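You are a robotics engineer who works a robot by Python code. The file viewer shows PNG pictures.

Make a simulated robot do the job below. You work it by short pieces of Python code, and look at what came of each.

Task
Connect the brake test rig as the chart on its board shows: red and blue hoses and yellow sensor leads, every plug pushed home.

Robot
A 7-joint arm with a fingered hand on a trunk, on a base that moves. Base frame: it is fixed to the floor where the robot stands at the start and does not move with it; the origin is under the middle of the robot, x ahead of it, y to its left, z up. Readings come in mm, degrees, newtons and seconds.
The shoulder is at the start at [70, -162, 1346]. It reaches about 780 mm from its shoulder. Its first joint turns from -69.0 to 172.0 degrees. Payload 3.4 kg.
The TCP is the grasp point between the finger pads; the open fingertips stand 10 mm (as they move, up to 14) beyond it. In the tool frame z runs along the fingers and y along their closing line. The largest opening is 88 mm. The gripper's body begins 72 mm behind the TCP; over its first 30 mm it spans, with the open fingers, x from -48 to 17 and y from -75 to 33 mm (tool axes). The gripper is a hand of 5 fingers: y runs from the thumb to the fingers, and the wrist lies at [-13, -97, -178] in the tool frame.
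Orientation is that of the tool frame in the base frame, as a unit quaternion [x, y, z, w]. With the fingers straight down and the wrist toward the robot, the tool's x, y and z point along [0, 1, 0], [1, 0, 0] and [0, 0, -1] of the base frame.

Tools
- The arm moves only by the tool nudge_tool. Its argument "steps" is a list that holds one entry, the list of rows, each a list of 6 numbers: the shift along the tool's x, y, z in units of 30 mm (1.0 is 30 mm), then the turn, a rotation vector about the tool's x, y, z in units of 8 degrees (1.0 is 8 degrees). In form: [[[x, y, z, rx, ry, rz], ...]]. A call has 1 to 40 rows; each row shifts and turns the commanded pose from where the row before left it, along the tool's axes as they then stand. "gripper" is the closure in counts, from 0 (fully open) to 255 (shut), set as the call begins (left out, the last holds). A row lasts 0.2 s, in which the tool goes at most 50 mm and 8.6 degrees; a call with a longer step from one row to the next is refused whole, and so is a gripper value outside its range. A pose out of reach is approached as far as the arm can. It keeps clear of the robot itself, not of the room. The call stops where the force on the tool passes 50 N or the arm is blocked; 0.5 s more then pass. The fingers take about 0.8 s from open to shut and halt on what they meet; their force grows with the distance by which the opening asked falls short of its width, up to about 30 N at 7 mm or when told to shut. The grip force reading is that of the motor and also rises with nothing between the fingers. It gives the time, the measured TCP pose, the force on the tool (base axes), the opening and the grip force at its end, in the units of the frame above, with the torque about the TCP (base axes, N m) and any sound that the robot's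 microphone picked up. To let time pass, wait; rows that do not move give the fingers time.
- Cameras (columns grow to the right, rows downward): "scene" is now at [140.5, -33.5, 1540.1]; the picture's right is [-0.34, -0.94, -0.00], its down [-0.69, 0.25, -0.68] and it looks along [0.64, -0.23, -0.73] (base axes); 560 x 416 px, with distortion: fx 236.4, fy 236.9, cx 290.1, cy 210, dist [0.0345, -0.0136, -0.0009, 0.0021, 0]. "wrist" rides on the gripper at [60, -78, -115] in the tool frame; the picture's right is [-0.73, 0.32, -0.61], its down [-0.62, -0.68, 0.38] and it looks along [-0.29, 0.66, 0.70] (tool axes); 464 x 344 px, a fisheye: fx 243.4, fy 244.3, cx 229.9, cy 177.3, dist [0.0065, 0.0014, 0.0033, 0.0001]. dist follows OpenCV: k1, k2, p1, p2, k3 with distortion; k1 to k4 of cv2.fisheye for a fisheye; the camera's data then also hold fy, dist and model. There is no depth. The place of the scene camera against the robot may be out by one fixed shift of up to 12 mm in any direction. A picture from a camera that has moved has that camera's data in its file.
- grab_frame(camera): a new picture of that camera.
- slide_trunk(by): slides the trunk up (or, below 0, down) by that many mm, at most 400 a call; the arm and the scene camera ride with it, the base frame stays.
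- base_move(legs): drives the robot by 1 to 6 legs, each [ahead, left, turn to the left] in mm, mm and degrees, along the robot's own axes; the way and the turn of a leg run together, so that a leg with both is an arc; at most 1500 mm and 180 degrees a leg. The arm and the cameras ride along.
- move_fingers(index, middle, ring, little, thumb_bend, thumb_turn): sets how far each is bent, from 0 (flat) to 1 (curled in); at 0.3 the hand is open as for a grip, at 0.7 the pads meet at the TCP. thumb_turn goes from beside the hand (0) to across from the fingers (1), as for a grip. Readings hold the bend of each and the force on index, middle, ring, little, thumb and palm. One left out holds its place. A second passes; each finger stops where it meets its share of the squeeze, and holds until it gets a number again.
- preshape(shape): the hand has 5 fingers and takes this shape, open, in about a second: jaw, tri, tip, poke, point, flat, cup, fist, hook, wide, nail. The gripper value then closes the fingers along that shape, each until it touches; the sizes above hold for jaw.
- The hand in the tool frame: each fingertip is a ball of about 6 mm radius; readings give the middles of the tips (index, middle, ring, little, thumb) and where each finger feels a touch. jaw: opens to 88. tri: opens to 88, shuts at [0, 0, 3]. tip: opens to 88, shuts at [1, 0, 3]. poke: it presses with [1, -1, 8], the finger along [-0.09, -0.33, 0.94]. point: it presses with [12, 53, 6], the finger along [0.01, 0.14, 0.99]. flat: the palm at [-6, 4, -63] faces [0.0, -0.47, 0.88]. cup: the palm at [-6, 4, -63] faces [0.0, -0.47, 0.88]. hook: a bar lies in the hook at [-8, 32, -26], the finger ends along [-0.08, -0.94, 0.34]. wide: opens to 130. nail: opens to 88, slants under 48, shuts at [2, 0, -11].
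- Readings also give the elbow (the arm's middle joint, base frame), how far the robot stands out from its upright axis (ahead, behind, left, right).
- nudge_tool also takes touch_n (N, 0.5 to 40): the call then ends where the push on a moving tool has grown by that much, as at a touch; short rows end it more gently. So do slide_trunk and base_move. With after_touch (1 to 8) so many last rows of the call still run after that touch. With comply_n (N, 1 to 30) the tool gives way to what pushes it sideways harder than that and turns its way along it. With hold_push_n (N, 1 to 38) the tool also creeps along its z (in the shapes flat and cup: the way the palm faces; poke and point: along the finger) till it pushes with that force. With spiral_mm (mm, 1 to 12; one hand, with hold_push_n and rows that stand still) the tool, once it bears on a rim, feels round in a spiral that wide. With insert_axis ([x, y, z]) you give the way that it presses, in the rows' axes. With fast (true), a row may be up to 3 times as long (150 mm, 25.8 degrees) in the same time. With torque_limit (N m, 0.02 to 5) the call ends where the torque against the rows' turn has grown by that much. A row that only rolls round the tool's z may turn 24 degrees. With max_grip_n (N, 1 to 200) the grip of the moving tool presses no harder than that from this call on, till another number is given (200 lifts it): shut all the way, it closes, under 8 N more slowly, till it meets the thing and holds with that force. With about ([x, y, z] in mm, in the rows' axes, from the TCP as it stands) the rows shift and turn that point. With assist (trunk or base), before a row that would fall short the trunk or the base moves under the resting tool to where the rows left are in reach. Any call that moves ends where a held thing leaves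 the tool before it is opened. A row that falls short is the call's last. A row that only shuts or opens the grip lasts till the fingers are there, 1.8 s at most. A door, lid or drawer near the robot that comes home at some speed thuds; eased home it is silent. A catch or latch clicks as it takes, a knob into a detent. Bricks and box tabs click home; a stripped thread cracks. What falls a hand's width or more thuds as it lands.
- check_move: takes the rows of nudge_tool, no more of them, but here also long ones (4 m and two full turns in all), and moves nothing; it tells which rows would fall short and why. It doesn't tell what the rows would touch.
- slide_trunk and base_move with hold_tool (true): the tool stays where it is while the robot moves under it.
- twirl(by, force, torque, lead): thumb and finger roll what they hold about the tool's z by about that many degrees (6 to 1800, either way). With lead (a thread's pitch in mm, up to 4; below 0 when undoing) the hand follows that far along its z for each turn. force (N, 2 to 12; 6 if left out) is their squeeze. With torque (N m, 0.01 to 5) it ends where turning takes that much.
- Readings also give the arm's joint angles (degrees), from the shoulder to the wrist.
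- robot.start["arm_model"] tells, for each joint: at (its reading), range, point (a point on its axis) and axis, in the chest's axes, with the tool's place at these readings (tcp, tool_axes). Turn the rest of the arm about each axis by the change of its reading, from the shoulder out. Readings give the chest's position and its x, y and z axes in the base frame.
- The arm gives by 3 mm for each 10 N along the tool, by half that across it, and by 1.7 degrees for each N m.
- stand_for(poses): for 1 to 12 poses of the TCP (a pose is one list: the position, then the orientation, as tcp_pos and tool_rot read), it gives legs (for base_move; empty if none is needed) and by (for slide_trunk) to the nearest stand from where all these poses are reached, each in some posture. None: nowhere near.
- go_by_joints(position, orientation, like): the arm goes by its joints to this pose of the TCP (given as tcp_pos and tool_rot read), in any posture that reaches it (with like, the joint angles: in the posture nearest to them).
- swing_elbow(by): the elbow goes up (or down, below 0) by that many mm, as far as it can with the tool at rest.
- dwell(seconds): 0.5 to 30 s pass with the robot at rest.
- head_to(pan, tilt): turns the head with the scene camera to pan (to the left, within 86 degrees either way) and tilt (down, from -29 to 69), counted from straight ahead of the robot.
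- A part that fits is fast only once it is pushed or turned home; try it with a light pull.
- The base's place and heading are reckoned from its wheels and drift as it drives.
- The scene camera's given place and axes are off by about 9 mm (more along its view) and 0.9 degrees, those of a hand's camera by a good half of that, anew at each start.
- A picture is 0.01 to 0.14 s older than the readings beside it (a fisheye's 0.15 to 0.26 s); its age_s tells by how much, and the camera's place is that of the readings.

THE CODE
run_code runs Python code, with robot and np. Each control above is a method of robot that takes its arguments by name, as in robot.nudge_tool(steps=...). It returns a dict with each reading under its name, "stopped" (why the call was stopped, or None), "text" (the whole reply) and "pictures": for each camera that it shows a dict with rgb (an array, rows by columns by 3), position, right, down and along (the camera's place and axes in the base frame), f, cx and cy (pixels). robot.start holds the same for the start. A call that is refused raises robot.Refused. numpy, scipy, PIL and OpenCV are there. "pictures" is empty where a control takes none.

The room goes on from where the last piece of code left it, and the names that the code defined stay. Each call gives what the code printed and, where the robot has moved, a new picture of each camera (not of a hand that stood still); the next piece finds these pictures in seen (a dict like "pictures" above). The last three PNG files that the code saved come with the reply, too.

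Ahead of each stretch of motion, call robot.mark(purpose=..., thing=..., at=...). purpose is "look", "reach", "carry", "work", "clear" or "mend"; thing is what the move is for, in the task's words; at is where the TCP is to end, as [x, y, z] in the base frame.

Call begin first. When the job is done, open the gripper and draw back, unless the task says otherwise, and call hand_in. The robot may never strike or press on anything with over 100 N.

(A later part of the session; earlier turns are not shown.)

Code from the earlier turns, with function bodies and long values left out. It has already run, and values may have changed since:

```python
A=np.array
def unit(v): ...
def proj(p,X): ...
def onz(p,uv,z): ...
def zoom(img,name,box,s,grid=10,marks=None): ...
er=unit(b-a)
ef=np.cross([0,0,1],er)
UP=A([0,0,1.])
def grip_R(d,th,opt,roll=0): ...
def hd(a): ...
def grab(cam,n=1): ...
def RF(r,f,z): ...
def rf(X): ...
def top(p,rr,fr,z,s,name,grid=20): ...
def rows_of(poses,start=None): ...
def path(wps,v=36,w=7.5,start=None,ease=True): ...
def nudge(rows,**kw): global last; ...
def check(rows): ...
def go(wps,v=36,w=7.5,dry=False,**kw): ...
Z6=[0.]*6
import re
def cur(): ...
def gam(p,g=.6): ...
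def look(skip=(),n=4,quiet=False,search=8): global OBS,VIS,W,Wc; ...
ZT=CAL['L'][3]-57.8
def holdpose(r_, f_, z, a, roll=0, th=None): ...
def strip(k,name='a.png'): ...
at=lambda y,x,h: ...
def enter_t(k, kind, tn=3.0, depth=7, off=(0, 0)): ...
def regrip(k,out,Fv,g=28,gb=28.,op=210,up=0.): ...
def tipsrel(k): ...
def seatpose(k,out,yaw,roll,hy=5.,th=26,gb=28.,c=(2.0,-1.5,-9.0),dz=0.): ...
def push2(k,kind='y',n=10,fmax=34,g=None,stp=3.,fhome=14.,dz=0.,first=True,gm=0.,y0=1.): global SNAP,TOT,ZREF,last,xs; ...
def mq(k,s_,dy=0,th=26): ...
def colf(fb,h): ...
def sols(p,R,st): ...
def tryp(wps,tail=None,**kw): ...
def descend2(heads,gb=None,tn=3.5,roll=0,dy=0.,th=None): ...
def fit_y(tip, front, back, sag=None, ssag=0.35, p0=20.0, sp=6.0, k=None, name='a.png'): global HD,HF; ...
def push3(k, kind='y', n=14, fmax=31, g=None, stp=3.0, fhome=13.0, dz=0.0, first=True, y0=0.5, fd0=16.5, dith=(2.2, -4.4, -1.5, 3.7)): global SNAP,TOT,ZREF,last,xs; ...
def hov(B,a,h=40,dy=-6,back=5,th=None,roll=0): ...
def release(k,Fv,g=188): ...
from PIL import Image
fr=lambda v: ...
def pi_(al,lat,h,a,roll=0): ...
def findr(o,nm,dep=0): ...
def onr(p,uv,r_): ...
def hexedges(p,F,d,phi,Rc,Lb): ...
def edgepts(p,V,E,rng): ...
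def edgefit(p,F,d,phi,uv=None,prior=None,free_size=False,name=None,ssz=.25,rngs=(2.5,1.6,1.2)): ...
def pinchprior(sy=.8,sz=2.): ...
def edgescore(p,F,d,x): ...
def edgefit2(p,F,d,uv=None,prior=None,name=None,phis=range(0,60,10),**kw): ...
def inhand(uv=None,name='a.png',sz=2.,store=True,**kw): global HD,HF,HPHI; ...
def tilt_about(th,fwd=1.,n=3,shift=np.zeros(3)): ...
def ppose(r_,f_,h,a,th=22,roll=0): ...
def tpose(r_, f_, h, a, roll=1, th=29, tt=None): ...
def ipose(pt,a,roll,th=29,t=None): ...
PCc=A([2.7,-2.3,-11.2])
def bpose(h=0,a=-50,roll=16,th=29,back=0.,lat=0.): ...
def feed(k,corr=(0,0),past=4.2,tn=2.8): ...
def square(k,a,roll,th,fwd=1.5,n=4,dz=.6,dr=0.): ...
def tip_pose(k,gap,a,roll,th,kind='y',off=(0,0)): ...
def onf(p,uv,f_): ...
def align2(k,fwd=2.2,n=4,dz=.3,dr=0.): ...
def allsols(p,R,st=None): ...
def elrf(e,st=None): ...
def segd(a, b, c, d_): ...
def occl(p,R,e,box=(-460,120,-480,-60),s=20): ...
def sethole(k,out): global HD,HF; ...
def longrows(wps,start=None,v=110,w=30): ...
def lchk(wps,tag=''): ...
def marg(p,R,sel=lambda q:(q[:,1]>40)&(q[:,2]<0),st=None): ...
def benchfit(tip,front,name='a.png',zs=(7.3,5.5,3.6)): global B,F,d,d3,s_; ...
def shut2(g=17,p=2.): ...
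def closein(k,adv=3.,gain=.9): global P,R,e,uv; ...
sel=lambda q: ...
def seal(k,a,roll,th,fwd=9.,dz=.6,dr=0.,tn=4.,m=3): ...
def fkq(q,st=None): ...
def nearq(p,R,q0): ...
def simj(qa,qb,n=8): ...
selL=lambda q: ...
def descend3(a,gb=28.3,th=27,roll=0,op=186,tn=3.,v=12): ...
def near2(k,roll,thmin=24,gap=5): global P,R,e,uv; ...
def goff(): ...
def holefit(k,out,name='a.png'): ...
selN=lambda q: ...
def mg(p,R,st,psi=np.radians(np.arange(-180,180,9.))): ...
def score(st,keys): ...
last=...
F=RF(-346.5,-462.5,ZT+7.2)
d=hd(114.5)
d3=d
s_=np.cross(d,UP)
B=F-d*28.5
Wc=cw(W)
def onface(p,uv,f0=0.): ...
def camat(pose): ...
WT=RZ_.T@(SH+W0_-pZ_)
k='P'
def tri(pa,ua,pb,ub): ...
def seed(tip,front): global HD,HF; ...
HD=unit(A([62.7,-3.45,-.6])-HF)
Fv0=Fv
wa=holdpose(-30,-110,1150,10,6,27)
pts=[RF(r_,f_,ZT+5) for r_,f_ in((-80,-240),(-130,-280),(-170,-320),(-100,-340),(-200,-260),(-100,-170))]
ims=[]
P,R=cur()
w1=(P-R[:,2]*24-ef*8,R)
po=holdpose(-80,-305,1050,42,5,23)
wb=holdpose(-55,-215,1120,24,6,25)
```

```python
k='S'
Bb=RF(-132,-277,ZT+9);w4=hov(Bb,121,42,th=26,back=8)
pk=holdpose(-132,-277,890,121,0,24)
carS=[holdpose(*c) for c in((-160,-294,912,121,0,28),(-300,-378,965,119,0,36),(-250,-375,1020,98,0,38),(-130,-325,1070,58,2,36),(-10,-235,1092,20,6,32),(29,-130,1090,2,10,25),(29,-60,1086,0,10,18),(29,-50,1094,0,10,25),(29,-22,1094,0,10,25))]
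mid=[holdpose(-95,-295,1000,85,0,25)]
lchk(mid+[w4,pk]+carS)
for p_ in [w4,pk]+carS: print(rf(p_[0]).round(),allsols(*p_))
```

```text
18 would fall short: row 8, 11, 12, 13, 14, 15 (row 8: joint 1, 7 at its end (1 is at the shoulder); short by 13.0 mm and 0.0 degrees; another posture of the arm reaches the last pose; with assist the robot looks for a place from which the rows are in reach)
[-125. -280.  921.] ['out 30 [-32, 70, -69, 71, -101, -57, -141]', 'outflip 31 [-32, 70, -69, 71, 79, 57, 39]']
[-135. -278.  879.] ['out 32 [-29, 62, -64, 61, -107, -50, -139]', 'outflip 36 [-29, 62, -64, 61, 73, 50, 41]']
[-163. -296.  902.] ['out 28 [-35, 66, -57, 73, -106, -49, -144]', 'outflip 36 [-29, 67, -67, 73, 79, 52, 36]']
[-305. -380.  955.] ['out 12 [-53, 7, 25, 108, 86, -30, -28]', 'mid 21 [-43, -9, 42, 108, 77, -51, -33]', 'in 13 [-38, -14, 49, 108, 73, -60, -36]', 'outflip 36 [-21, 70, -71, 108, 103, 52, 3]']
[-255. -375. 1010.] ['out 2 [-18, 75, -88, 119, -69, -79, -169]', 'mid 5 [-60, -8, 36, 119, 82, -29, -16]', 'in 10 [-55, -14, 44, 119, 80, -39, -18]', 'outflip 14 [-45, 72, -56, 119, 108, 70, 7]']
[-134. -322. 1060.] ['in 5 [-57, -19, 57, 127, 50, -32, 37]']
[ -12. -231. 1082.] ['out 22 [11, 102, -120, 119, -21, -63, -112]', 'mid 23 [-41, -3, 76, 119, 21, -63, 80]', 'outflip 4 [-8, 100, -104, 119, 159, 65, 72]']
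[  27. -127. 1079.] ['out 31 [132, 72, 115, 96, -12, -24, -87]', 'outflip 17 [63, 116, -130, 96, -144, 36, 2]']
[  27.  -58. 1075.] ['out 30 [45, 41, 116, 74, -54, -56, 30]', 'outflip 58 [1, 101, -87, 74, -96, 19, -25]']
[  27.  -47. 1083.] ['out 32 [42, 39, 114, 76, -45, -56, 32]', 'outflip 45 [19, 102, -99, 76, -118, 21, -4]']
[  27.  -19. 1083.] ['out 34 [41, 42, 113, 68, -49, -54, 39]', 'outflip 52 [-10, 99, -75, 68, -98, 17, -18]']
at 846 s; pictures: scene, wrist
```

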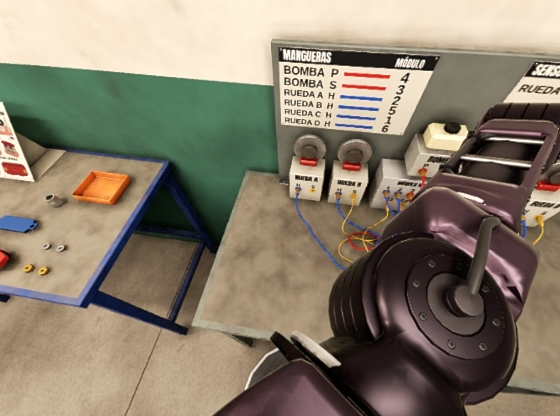

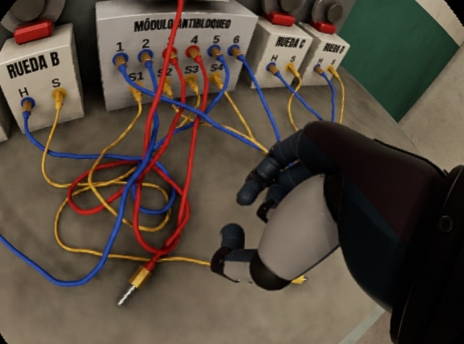

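```python
tail=[(29,-130,1090,2,10,25),(29,-60,1086,0,10,18),(29,-50,1094,0,10,25),(29,-22,1094,0,10,25)]
V={'a':[(-160,-294,912,121,0,28),(-270,-360,945,121,0,34),(-180,-335,965,95,0,34),(-70,-295,990,58,2,34),(10,-220,1045,22,6,32)],
'b':[(-160,-294,912,123,0,28),(-230,-370,945,135,0,34),(-255,-410,950,138,0,34),(-150,-370,965,105,0,34),(-40,-310,990,62,2,34),(20,-220,1045,22,6,32)],
'c':[(-160,-294,912,123,0,28),(-215,-365,945,140,0,34),(-225,-435,950,150,0,34),(-120,-385,965,112,0,34),(-10,-320,990,66,2,34),(30,-220,1045,22,6,32)],
'd':[(-160,-294,912,119,0,28),(-240,-325,935,110,0,32),(-320,-340,950,104,0,34),(-220,-320,965,85,0,34),(-80,-290,990,55,2,34),(10,-220,1045,22,6,32)]}
for n_,v_ in V.items():
    lchk(mid+[w4,pk]+[holdpose(*c) for c in v_+tail],n_)
    for c in v_: print('   ',c,allsols(*holdpose(*c)))
```

```text
a 17 every row is in reach
    (-160, -294, 912, 121, 0, 28) ['out 28 [-35, 66, -57, 73, -106, -49, -144]', 'outflip 36 [-29, 67, -67, 73, 79, 52, 36]']
    (-270, -360, 945, 121, 0, 34) ['out 16 [-50, 7, 31, 99, 92, -37, -39]', 'mid 24 [-41, -4, 45, 99, 81, -53, -40]', 'in 15 [-30, -13, 61, 99, 72, -69, -45]', 'outflip 40 [-23, 70, -69, 99, 96, 50, 11]']
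    (-180, -335, 965, 95, 0, 34) ['out 14 [-34, 71, -71, 99, -72, -70, -156]', 'mid 19 [-45, -10, 56, 99, 87, -45, -32]', 'in 14 [-39, -13, 64, 99, 82, -53, -33]', 'outflip 19 [-43, 69, -59, 99, 106, 66, 22]']
    (-70, -295, 990, 58, 2, 34) ['out 10 [118, 110, 136, 101, -53, -72, -137]', 'mid 18 [-46, -11, 65, 101, 68, -31, 10]', 'in 15 [-10, -13, 109, 101, 55, -68, -15]', 'outflip 10 [118, 110, 136, 101, 127, 72, 43]']
    (10, -220, 1045, 22, 6, 32) ['out 18 [17, 93, -129, 106, -22, -61, -106]', 'mid 31 [-32, -2, 81, 106, 23, -55, 65]', 'outflip 6 [17, 93, -129, 106, 158, 61, 74]']
b 18 every row is in reach
    (-160, -294, 912, 123, 0, 28) ['out 29 [-35, 66, -58, 72, -108, -49, -142]', 'outflip 37 [-29, 67, -67, 72, 76, 52, 36]']
    (-230, -370, 945, 135, 0, 34) ['out 20 [-46, 6, 42, 92, 93, -60, -53]', 'mid 22 [-43, 3, 46, 92, 89, -64, -53]', 'outflip 41 [-23, 72, -75, 92, 77, 49, 21]']
    (-255, -410, 950, 138, 0, 34) ['out 13 [-52, 6, 32, 100, 94, -51, -53]', 'mid 19 [-46, -2, 42, 100, 85, -63, -53]', 'outflip 43 [-19, 71, -79, 100, 83, 47, 9]']
    (-150, -370, 965, 105, 0, 34) ['out 16 [-49, 67, -58, 93, -88, -66, -155]', 'mid 20 [-46, -9, 62, 93, 94, -59, -46]', 'in 13 [-36, -13, 75, 93, 84, -70, -47]', 'outflip 19 [131, 113, 122, 93, 92, 66, 25]']
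    (-40, -310, 990, 62, 2, 34) ['out 10 [117, 112, 133, 94, -61, -73, -132]', 'mid 19 [-46, -10, 70, 94, 83, -37, -8]', 'outflip 10 [117, 112, 133, 94, 119, 73, 48]']
    (20, -220, 1045, 22, 6, 32) ['out 18 [-47, 3, 68, 104, 23, -48, 84]', 'mid 32 [-33, -1, 81, 104, 24, -55, 64]', 'outflip 7 [110, 88, 134, 104, 157, 62, 80]']
c 18 every row is in reach
    (-160, -294, 912, 123, 0, 28) ['out 29 [-35, 66, -58, 72, -108, -49, -142]', 'outflip 37 [-29, 67, -67, 72, 76, 52, 36]']
    (-215, -365, 945, 140, 0, 34) ['out 23 [-42, 69, -48, 88, -122, -42, -148]', 'mid 5 [-37, 2, 55, 88, 84, -77, -58]', 'outflip 41 [-25, 73, -72, 88, 68, 49, 27]']
    (-225, -435, 950, 150, 0, 34) ['out 14 [-49, 66, -42, 96, -128, -34, -158]', 'mid 15 [-49, 2, 41, 96, 89, -69, -63]', 'outflip 43 [-14, 72, -89, 96, 72, 48, 11]']
    (-120, -385, 965, 112, 0, 34) ['out 18 [128, 115, 122, 86, -98, -67, -151]', 'mid 18 [-48, -6, 64, 86, 98, -66, -56]', 'outflip 18 [128, 115, 122, 86, 82, 67, 29]']
    (-10, -320, 990, 66, 2, 34) ['out 10 [116, 115, 130, 86, -68, -73, -127]', 'mid 22 [-43, -8, 80, 86, 88, -49, -21]', 'outflip 10 [116, 115, 130, 86, 112, 73, 53]']
    (30, -220, 1045, 22, 6, 32) ['out 21 [-45, 2, 72, 102, 25, -48, 78]', 'mid 33 [-31, -1, 85, 102, 26, -55, 58]', 'outflip 9 [-45, 2, 72, 102, -155, 48, -102]']
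d 17 would fall short: row 8 (row 8: joint 1, 7 at its end (1 is at the shoulder); short by 32.0 mm and 2.0 degrees; another posture of the arm reaches the last pose; with assist the robot looks for a place from which the rows are in reach)
    (-160, -294, 912, 119, 0, 28) ['out 28 [-37, 9, 54, 74, 92, -58, -57]', 'mid 1 [-19, 2, 82, 74, 66, -80, -62]', 'outflip 36 [-29, 67, -67, 74, 81, 52, 35]']
    (-240, -325, 935, 110, 0, 32) ['out 18 [-48, 6, 35, 95, 91, -33, -35]', 'mid 27 [-39, -4, 50, 95, 80, -49, -37]', 'in 15 [-24, -13, 71, 95, 68, -68, -43]', 'outflip 35 [-25, 69, -68, 95, 103, 54, 15]']
    (-320, -340, 950, 104, 0, 34) ['out 17 [-48, 7, 20, 107, 55, -18, 8]', 'mid 24 [-41, -6, 34, 107, 63, -33, -12]', 'in 16 [-37, -12, 41, 107, 63, -41, -19]', 'outflip 36 [-25, 65, -58, 107, 119, 53, -4]']
    (-220, -320, 965, 85, 0, 34) ['out 8 [-20, 71, -80, 107, -57, -74, -161]', 'mid 18 [-48, -9, 43, 107, 70, -27, -7]', 'in 13 [-42, -14, 51, 107, 70, -35, -12]', 'outflip 19 [-46, 66, -45, 107, 118, 63, 12]']
    (-80, -290, 990, 55, 2, 34) ['out 10 [120, 109, 136, 103, -49, -73, -139]', 'mid 18 [-48, -10, 60, 103, 58, -27, 24]', 'in 14 [-5, -13, 113, 103, 51, -69, -15]', 'outflip 10 [120, 109, 136, 103, 131, 73, 41]']
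    (10, -220, 1045, 22, 6, 32) ['out 18 [17, 93, -129, 106, -22, -61, -106]', 'mid 31 [-32, -2, 81, 106, 23, -55, 65]', 'outflip 6 [17, 93, -129, 106, 158, 61, 74]']
at 846 s; pictures: scene, wrist
```

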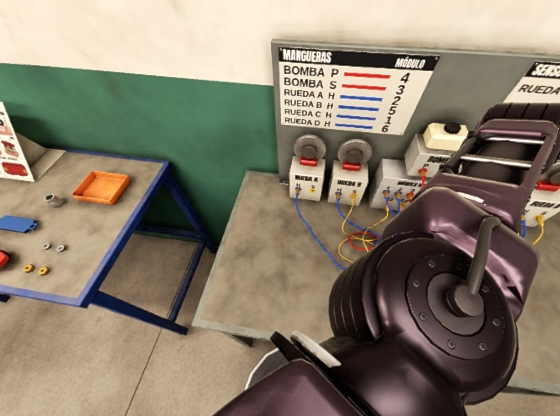

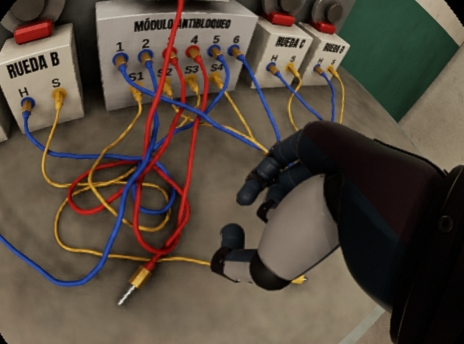

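```python
if tryp(mid+[w4],w=6.5):
    robot.mark(purpose='reach',thing='free plug of the red hose from port 3',at=w4[0].tolist())
    go(mid+[w4],w=6.5,gripper=186)
    look(n=6)
    zoom(gam(Wc,.7)['rgb'],'b.png',(100,100,330,300),5,marks=[proj(Wc,Bb)])
```

```text
14 every row is in reach
t 849.7 tcp [-126.3 -281.2  921.9] F [0.1 0.4 0.6] w 23.5 ff [0.0, 0.0, 0.0, 0.0, 0.0, 0.1] tips [2.1, 18.4, -9.6] [1.8, -17.5, -11.8] q [144, 110, 118, 71, -103, -54, -141] el [ -61. -318. 1332.] zc 1446.1 | None ["joints allow a turn about the tool's z of: [90.0, -40.0]"]
vis [-125.8 -281.6  921.9] cam [ -88.5 -350.4 1049.3] {'AS': [0.0, -0.0]} []
at 850 s; pictures: scene, wrist, b.png
```

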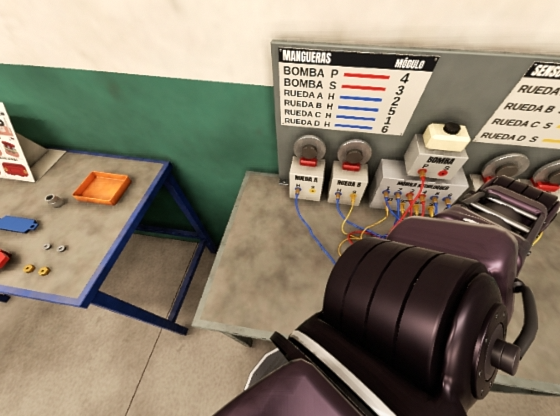

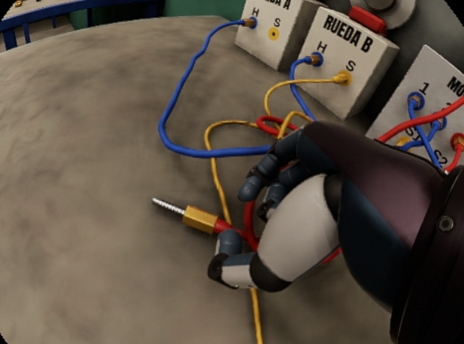

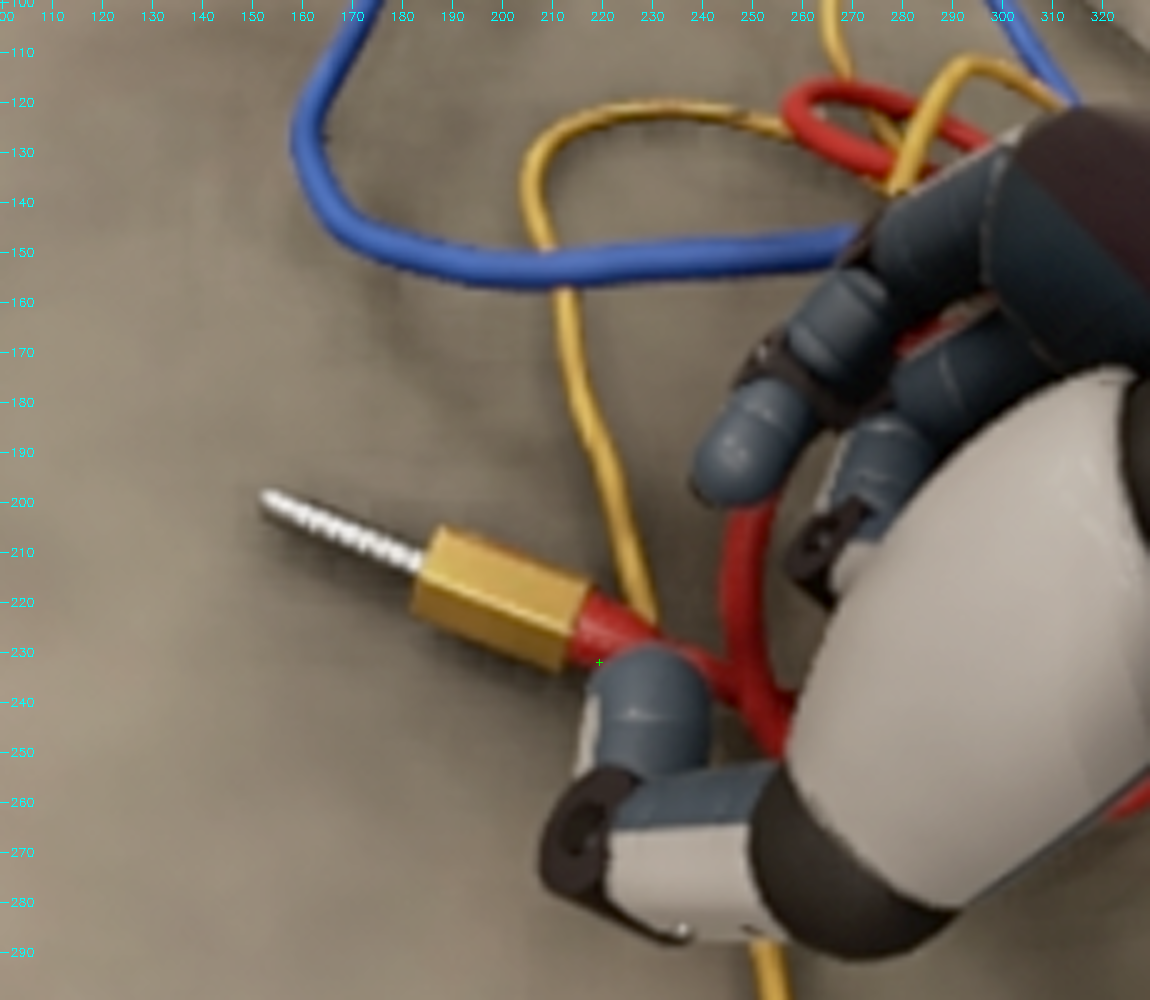

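```python
benchfit((154,199.5),(184.5,213),name='a.png')
pg=bpose(1.2,np.degrees(np.arctan2(-(d@er),d@ef)),0,25,back=.3)
tips_=[pg[0]+pg[1]@A(t) for t in([2.1,18.4,-9.6],[2.5,14.2,-9.8],[2.8,6,-10],[1.8,-17.5,-11.8],[1.5,-10,-12.5])]
print([(t[2]-ZT).round(1) for t in tips_])
zoom(gam(Wc,.7)['rgb'],'b.png',(170,170,280,270),9,marks=[proj(Wc,t*[1,1,0]+UP*(ZT+2.2)) for t in tips_])
for u in((221,195),(225,210),(229,222),(253,290)):
    x=onz(Wc,A(u,float),ZT+2.2)-B;print('lead: ahead %.1f right %.1f'%(x@d,x@s_))
for u in((248,205),(248,225),(252,242)):
    x=onz(Wc,A(u,float),ZT+15)-B;print('R1: ahead %.1f right %.1f'%(x@d,x@s_))
```

```text
F [-159.2 -288.6  888.3] pitch -1.4 heading 123.1 [14.3  7.8 23.5 27. ] [0.2 0.3 0.5 0.8 1.2] B [-135.3 -273.   889. ] h 8.2
[np.float64(7.7), np.float64(8.0), np.float64(8.3), np.float64(9.5), np.float64(10.0)]
lead: ahead 9.1 right 31.9
lead: ahead 1.3 right 19.3
lead: ahead -5.1 right 10.0
lead: ahead -37.9 right -36.3
R1: ahead -14.0 right 23.1
R1: ahead -18.5 right 5.8
R1: ahead -25.0 right -6.5
at 850 s; pictures: a.png, b.png
```

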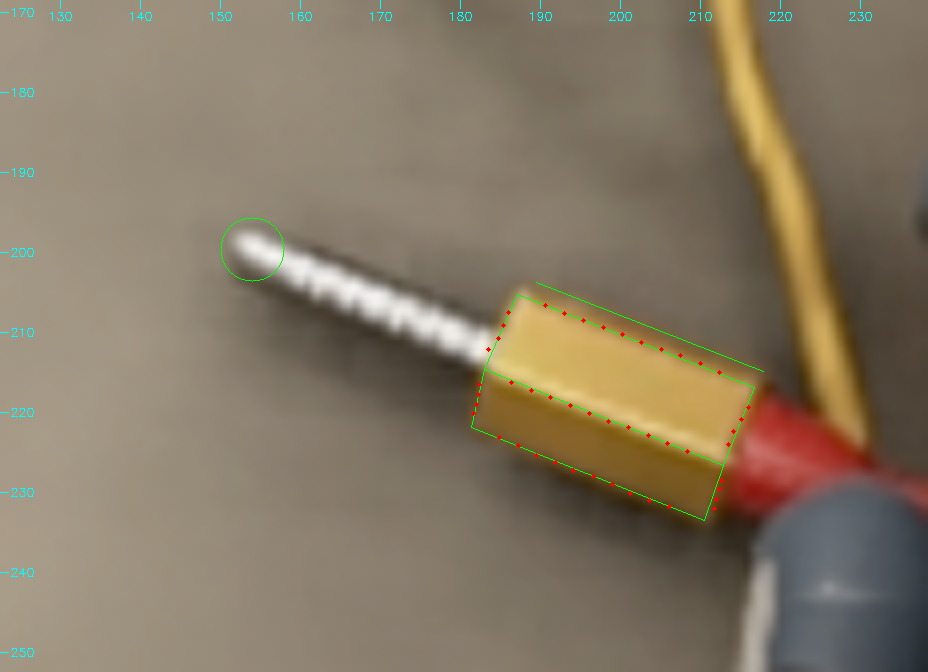

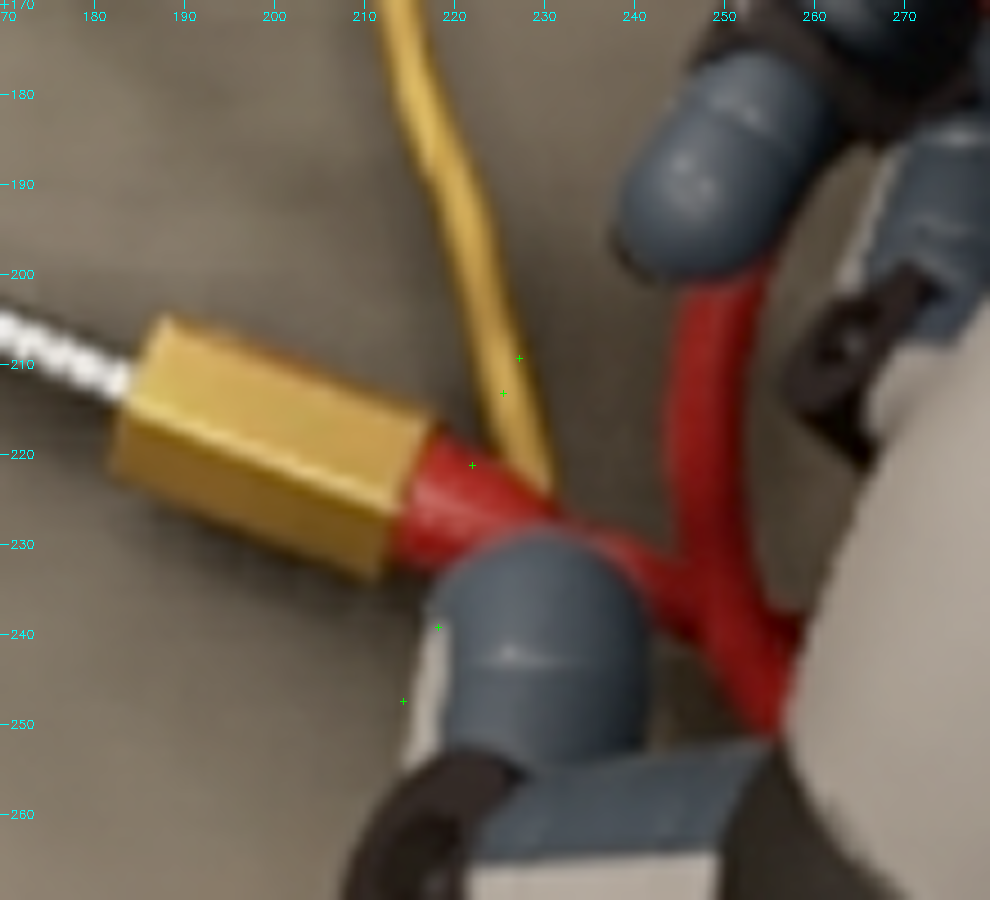

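```python
a_=np.degrees(np.arctan2(-(d@er),d@ef));pg=bpose(.4,a_,-7,26,back=-.2,lat=-.8)
lchk([pg]+[holdpose(*c) for c in V['b']+tail])
robot.mark(purpose='reach',thing='red plug',at=pg[0].tolist())
ps=path([(pg[0]+UP*16,pg[1])],v=12,w=3,ease=False)+[(pg[0]+UP*h,pg[1]) for h in(9,4,1.5,0)]
t=check(rows_of(ps));print(t[:200])
if t.startswith('every'): nudge(rows_of(ps),touch_n=3,gripper=196)
look(n=6);P,R=cur();v=P+R@PCc-B;print('pinch - boot: back %.1f lat %.1f up %.1f'%(-(v@d),v@s_,v[2]))
zoom(gam(Wc,.7)['rgb'],'b.png',(130,140,300,270),6,marks=[(193,194.5),(231,210),proj(Wc,F),proj(Wc,F-d3*23.4),proj(Wc,F+d3*27)])
```

```text
14 every row is in reach
every row is in reach
fingertips at the last pose, as now bent (base frame): [[702.0, -51.0, 889.0], [684.0, -76.0, 909.0], [684.0, -93.0, 909.0], [685.0, -104.0, 909.0], [667.0, -59.0, 887.0]]
t 852.1 tcp [-138.8 -272.9  890.9] F [0.4 1.5 1.9] w 21.3 ff [0.0, 0.0, 0.0, 0.0, 0.0, 0.0] tips [2.0, 16.9, -10.9] [2.2, -17.0, -12.2] q [150, 120, 117, 56, -110, -59, -139] el [ -69. -347. 1286.] zc 1446.1 | stopped in row 6: the force on the tool changed by as much as was asked; the commanded pose now lies on the row's line, as far along as the tool got ["joints allow a turn about the tool's z of: [100.0, -30.0]", "stopped in row 6: the force on the tool changed by as much as was asked; the commanded pose now lies on the row's line, as far along as the tool got"]
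vis [-139.4 -272.6  891.5] cam [ -90.  -353.2 1007.4] {'AS': [-0.0, 0.0]} []
pinch - boot: back -0.7 lat -1.1 up 13.4
at 852 s; pictures: scene, wrist, b.png
```

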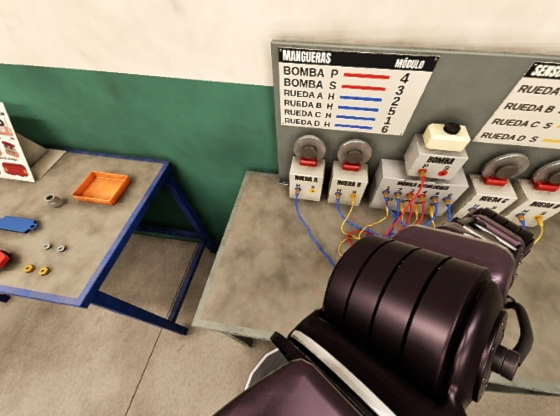

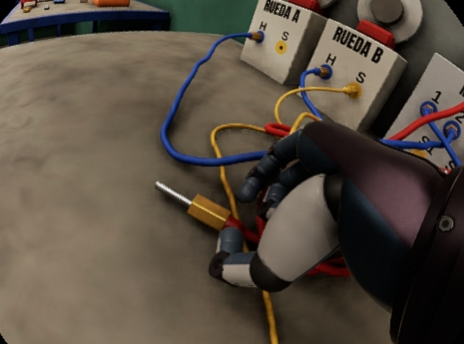

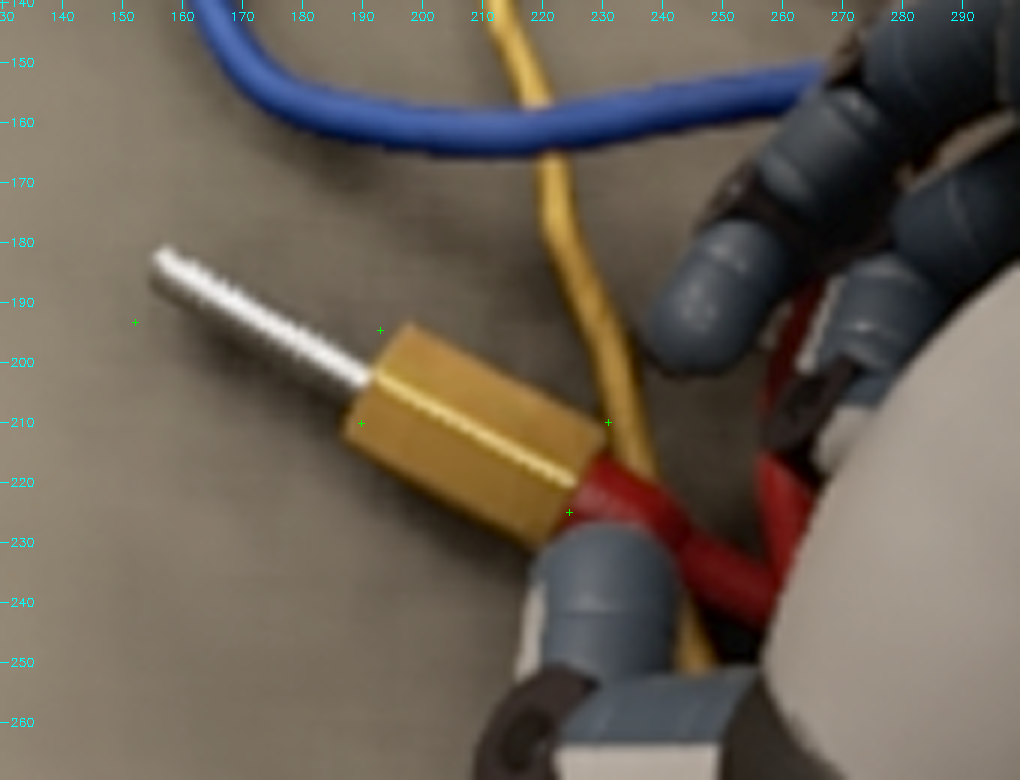

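```python
P,R=cur();Fv=A(last['ft_force']);M=A(last['wrist_torque'])*1000;print('tool F',R.T@Fv,'M',R.T@M,'point',R.T@np.cross(Fv,M)/(Fv@Fv))
print([rf(P+R@A(t)).round().tolist() for t in last['fingertips']],'wrist',rf(P+R@WT).round())
for x in([-48,-10,-60],[-48,20,-40],[-48,30,-70],[-48,-57,-100],[-30,40,-40],[0,50,-50]): print(x,rf(P+R@A(x,float)).round())
zoom(gam(Wc,.55)['rgb'],'b.png',(200,60,464,344),4,grid=20)
S=grab('scene',4);zoom(S['rgb'],'a.png',(320,150,480,270),7,grid=20)
```

```text
tool F [-0.3  1.3 -2.1] M [-30.  -28.7  26. ] point [-4.1 11.3  7.7]
[[-145.0, -258.0, 904.0], [-116.0, -265.0, 922.0], [-101.0, -259.0, 923.0], [-91.0, -254.0, 922.0], [-126.0, -286.0, 901.0]] wrist [  -1. -321. 1032.]
[-48, -10, -60] [ -73. -246.  923.]
[-48, 20, -40] [ -98. -224.  909.]
[-48, 30, -70] [ -91. -212.  937.]
[-48, -57, -100] [ -31. -280.  952.]
[-30, 40, -40] [-122. -217.  919.]
[0, 50, -50] [-145. -224.  943.]
at 852 s; pictures: b.png, a.png
```

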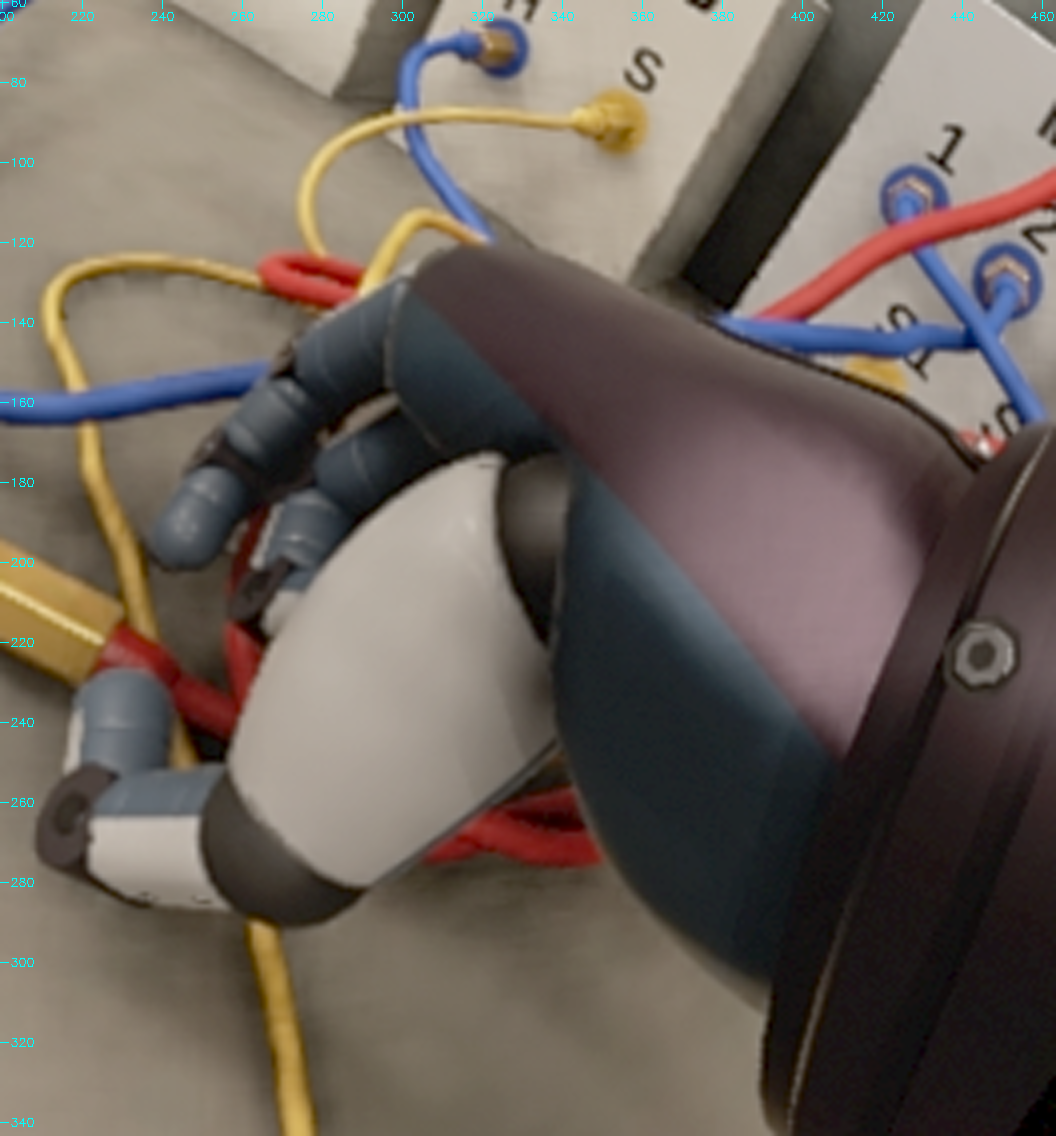

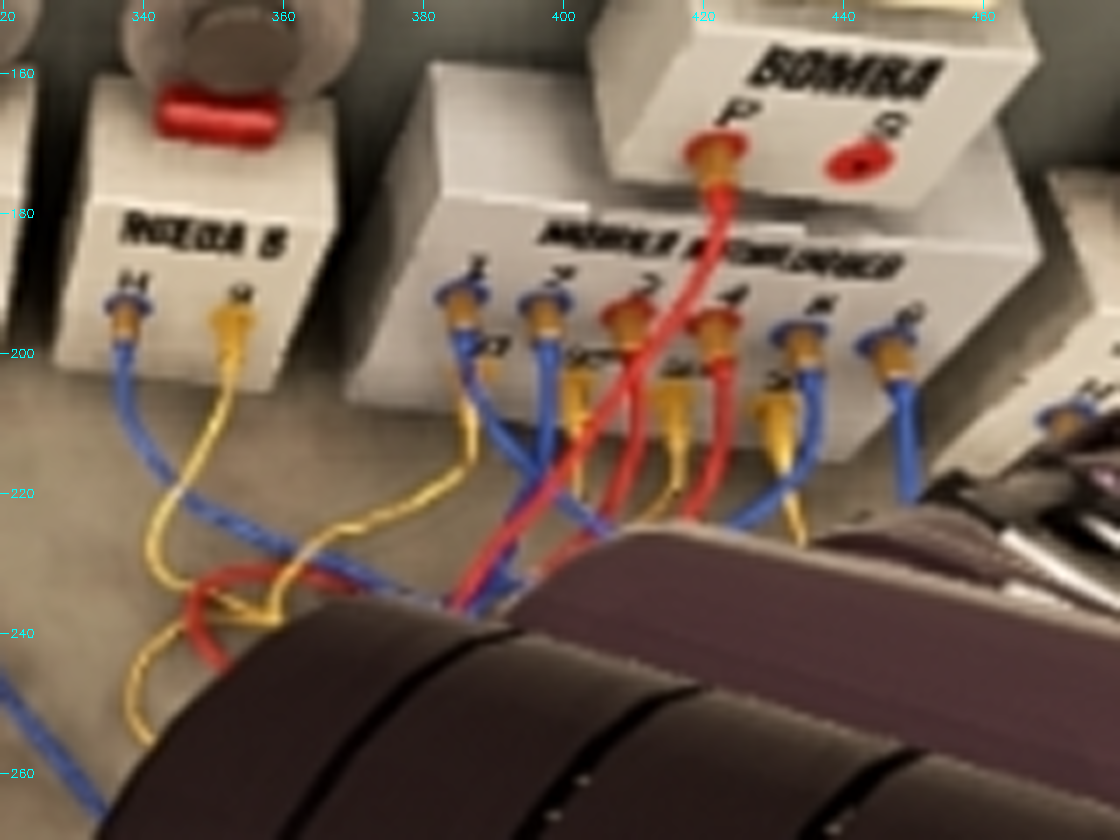

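```python
P,R=cur();c0=P+R@PCc;Rg=grip_R(hd(121),10,'A',-7);pg=(c0-UP*2-Rg@PCc,Rg)
pk=bpose(.4,121,-7,10)
cs_=[holdpose(*c) for c in [(-160,-294,912,123,-4,16),(-230,-370,945,135,0,24),(-255,-410,950,138,0,26),(-150,-370,965,105,0,28),(-40,-310,990,62,2,30),(20,-220,1045,22,6,30)]+tail]
if lchk([pg,pk]+cs_):
    robot.mark(purpose='reach',thing='red plug',at=pk[0].tolist());go([pg],w=5)
    look(n=8);print(last['ft_force'])
    zoom(gam(Wc,.7)['rgb'],'b.png',(130,140,300,270),6,marks=[proj(Wc,F),proj(Wc,F-d3*23.4),proj(Wc,F+d3*27)])
```

```text
16 would fall short: row 5, 6, 7 (row 5: joint 3, 7 at its end (1 is at the shoulder); short by 39.0 mm and 5.0 degrees; another posture of the arm reaches the last pose; with assist the robot looks for a place from which the rows are in reach)
at 852 s; pictures: scene, wrist
```

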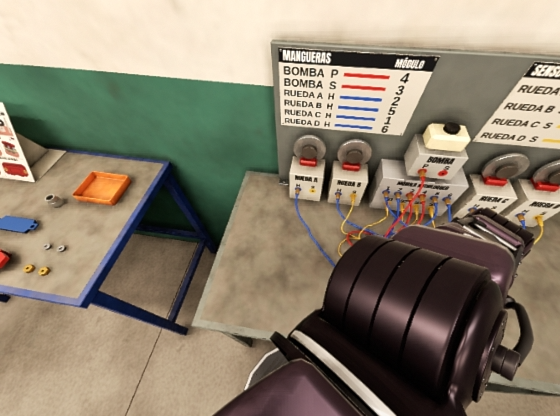

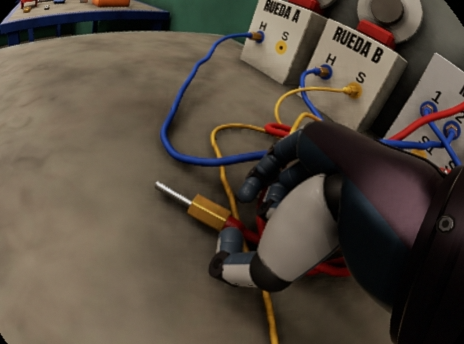

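```python
cs_=[holdpose(*c) for c in [(-160,-294,912,123,-4,20),(-230,-370,942,135,0,33),(-255,-410,946,138,0,34),(-150,-370,965,105,0,34),(-40,-310,990,62,2,34),(20,-220,1045,22,6,32)]+tail]
if lchk([pg,pk]+cs_):
    robot.mark(purpose='reach',thing='red plug',at=pk[0].tolist());go([pg],w=5)
    look(n=8);print(last['ft_force'])
    zoom(gam(Wc,.7)['rgb'],'b.png',(130,140,300,270),6,marks=[proj(Wc,F),proj(Wc,F-d3*23.4),proj(Wc,F+d3*27)])
```

```text
16 every row is in reach
t 853.4 tcp [-135.4 -268.1  888.1] F [-0.1 -0.6  1.2] w 20.5 ff [0.1, 0.1, 0.0, 0.0, 0.0, 0.1] tips [2.0, 15.2, -9.3] [2.2, -17.0, -12.2] q [148, 114, 116, 75, -82, -52, -173] el [ -65. -328. 1313.] zc 1445.0 | None ["joints allow a turn about the tool's z of: [130.0, -80.0]"]
vis [-136.4 -268.6  888.7] cam [-121.3 -367.4  999.9] {'AS': [0.0, 0.0]} []
[-0.5, 0.3, 1.2]
at 853 s; pictures: scene, wrist, b.png
```

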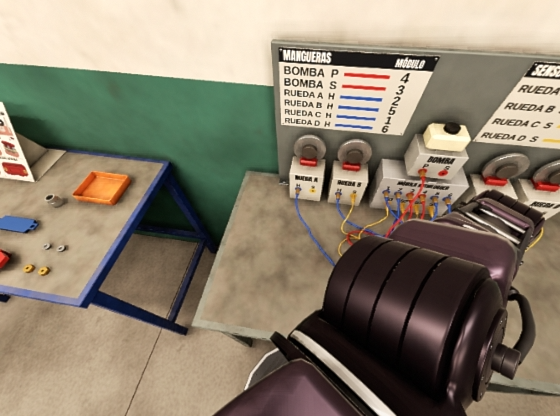

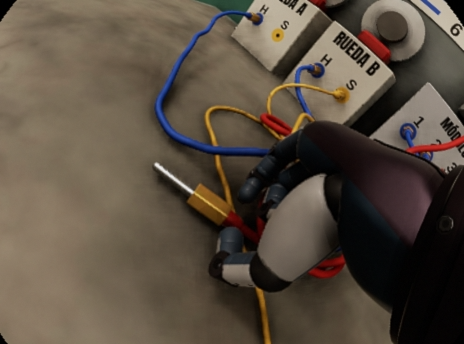

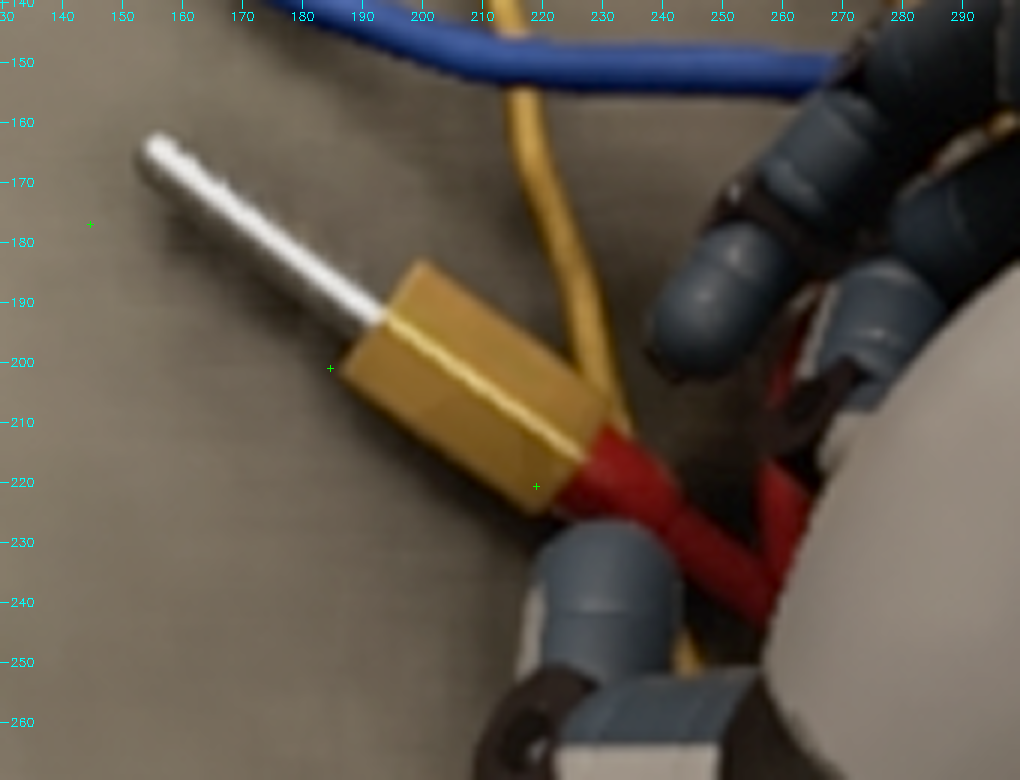

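```python
benchfit((156.5,166),(193.5,193),name='a.png')
P,R=cur();v=P+R@PCc-B;print('pinch - boot: back %.1f lat %.1f up %.1f'%(-(v@d),v@s_,v[2]))
for u in((226,185),(230,200),(233,210),(244,250)):
    x=onz(Wc,A(u,float),ZT+2.2)-B;print('lead: ahead %.1f right %.1f'%(x@d,x@s_))
print([rf(P+R@A(t)).round(1).tolist() for t in last['fingertips']])
```

```text
F [-161.9 -280.9  889.5] pitch -2.3 heading 115.9 [73.1  7.9 23.5 27. ] [0.3 0.9 1.  1.2 1.3] B [-136.3 -268.5  890.6] h 9.8
pinch - boot: back -0.6 lat -3.7 up 9.2
lead: ahead 12.6 right 29.5
lead: ahead 4.9 right 20.0
lead: ahead -0.1 right 14.1
lead: ahead -18.1 right -7.9
[[-144.0, -256.8, 899.9], [-120.4, -269.0, 926.5], [-106.4, -262.7, 930.2], [-96.0, -258.7, 932.5], [-127.0, -284.3, 899.0]]
at 853 s; pictures: a.png
```

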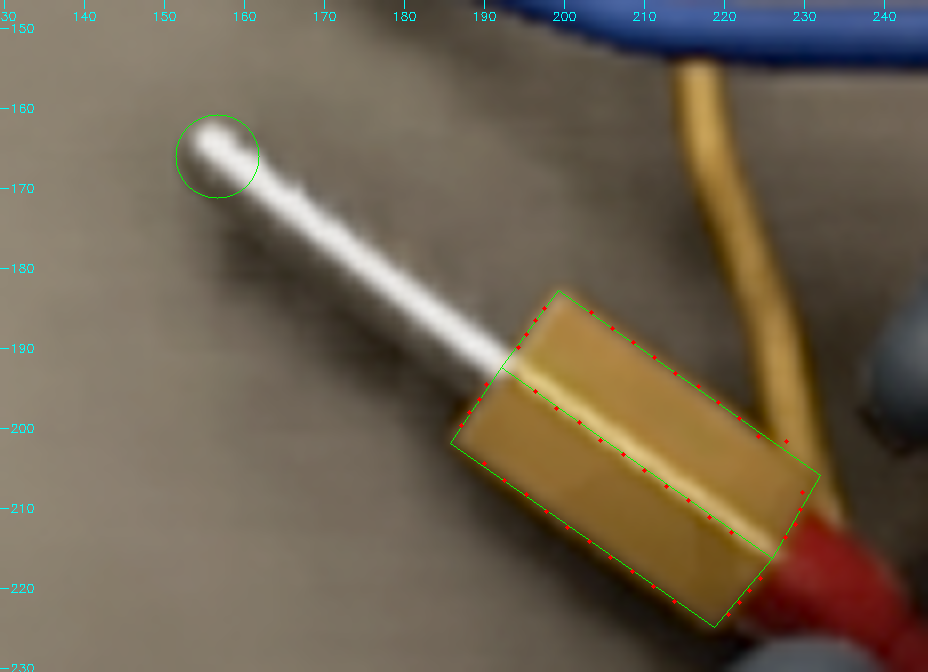

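```python
F=onz(Wc,proj(Wc,F),ZT+7.8);d3=unit(d-UP*.03);B=F-d3*28.5;print(rf(B),B[2]-ZT)
pg=bpose(.5,118,-8,11,back=.2,lat=-.5)
ps=[(pg[0]+UP*h,pg[1]) for h in(8,5.5,3,1.2,0)]
t=check(rows_of(ps));print(t[:200])
if t.startswith('every'): nudge(rows_of(ps),touch_n=4.5)
look(n=6);P,R=cur();v=P+R@PCc-B;print('pinch - boot: back %.1f lat %.1f up %.1f'%(-(v@d),v@s_,v[2]))
zoom(gam(Wc,.7)['rgb'],'b.png',(130,140,300,270),6,marks=[(231,210),proj(Wc,F),proj(Wc,F-d3*23.4),proj(Wc,F+d3*27)])
```

```text
[-136.6 -267.8  889.5] 8.654615509511586
every row is in reach
fingertips at the last pose, as now bent (base frame): [[705.0, -54.0, 890.0], [684.0, -71.0, 914.0], [682.0, -86.0, 917.0], [682.0, -97.0, 920.0], [672.0, -58.0, 887.0]]
t 855.0 tcp [-137.8 -265.3  878.2] F [ 1.1 -0.3  1.6] w 20.8 ff [0.1, 0.0, 0.1, 0.0, 0.0, 0.0] tips [2.0, 15.2, -9.3] [2.2, -17.0, -12.2] q [150, 117, 117, 72, -81, -53, -171] el [ -67. -337. 1301.] zc 1445.1 | None ["joints allow a turn about the tool's z of: [130.0, -80.0]"]
vis [-138.6 -264.8  878.7] cam [-126.2 -366.   988.1] {'AS': [-0.0, 0.0]} []
pinch - boot: back -0.9 lat -0.4 up 0.3
at 855 s; pictures: scene, wrist, b.png
```

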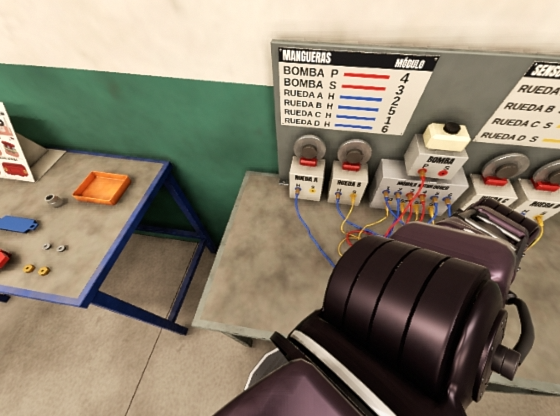

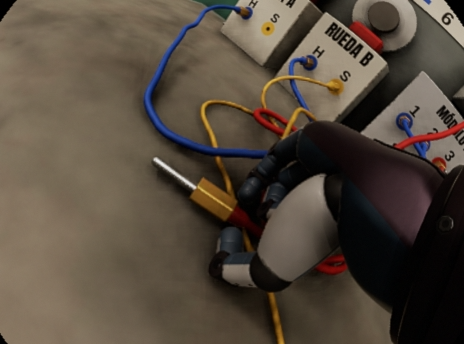

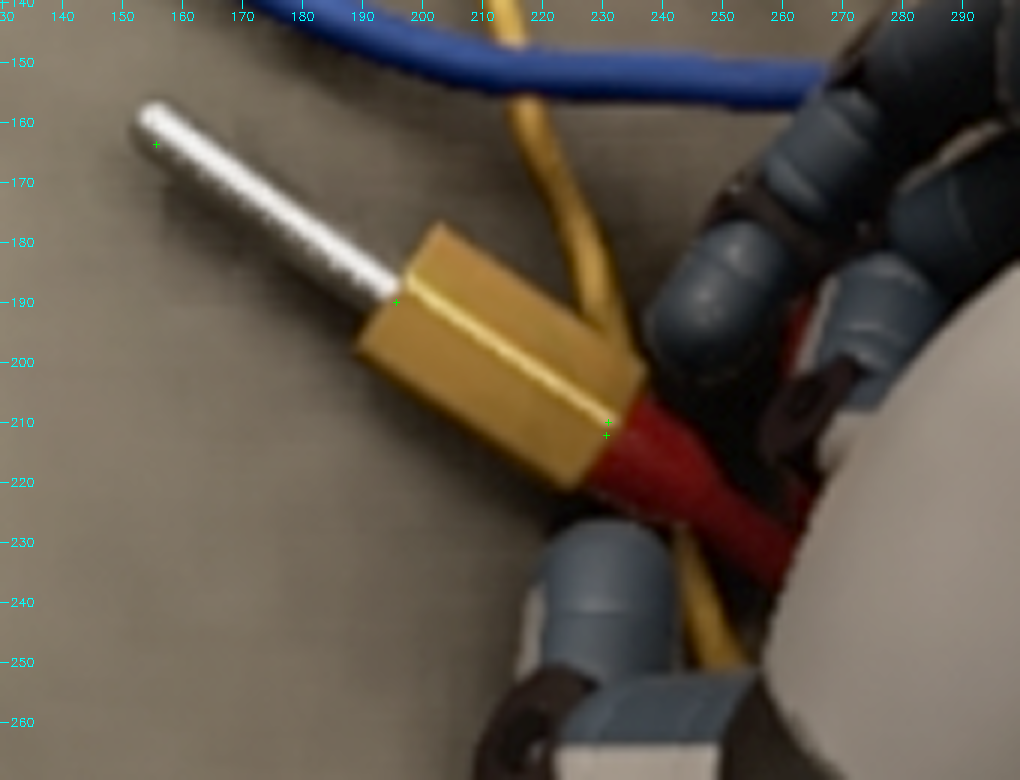

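```python
def goff(p=None):
    m=re.search(r'touch: \[(\[.*?\]), .*(\[.*?\])\]',last['text'])
    if not m: print('no touch');return
    p=np.arctan2(HD[2],HD[0]) if p is None else np.radians(p)
    u=A([np.sin(p),0,-np.cos(p)]);a,b=A(eval(m.group(1)))-last['fingertips'][0],A(eval(m.group(2)))-last['fingertips'][4];print('contact toward palm: index %.1f thumb %.1f'%(a@u,b@u))
P,R=cur();HF=R.T@(F-P);HD=R.T@d3
nudge([Z6]*6,gripper=255,max_grip_n=17);goff();look(n=8,quiet=True)
zoom(gam(Wc,.6)['rgb'],'b.png',(130,140,300,270),6,marks=[(231,210)])
```

```text
t 857.1 tcp [-138.1 -265.4  878.6] F [0.8 1.4 3.4] w 2.8 ff [15.7, 0.1, 0.0, 0.0, 15.7, 0.1] tips [3.1, 6.2, -9.8] [2.8, -10.9, -11.9] q [150, 117, 117, 72, -81, -53, -171] el [ -64. -336. 1300.] zc 1445.1 | None ['mean force: [1.14, -1.39, 2.9]', 'touch: [[4.0, 2.5, -8.1], -, -, -, [2.8, -7.3, -8.4]]', "joints allow a turn about the tool's z of: [130.0, -80.0]"]
contact toward palm: index -1.5 thumb -3.4
at 857 s; pictures: scene, wrist, b.png
```

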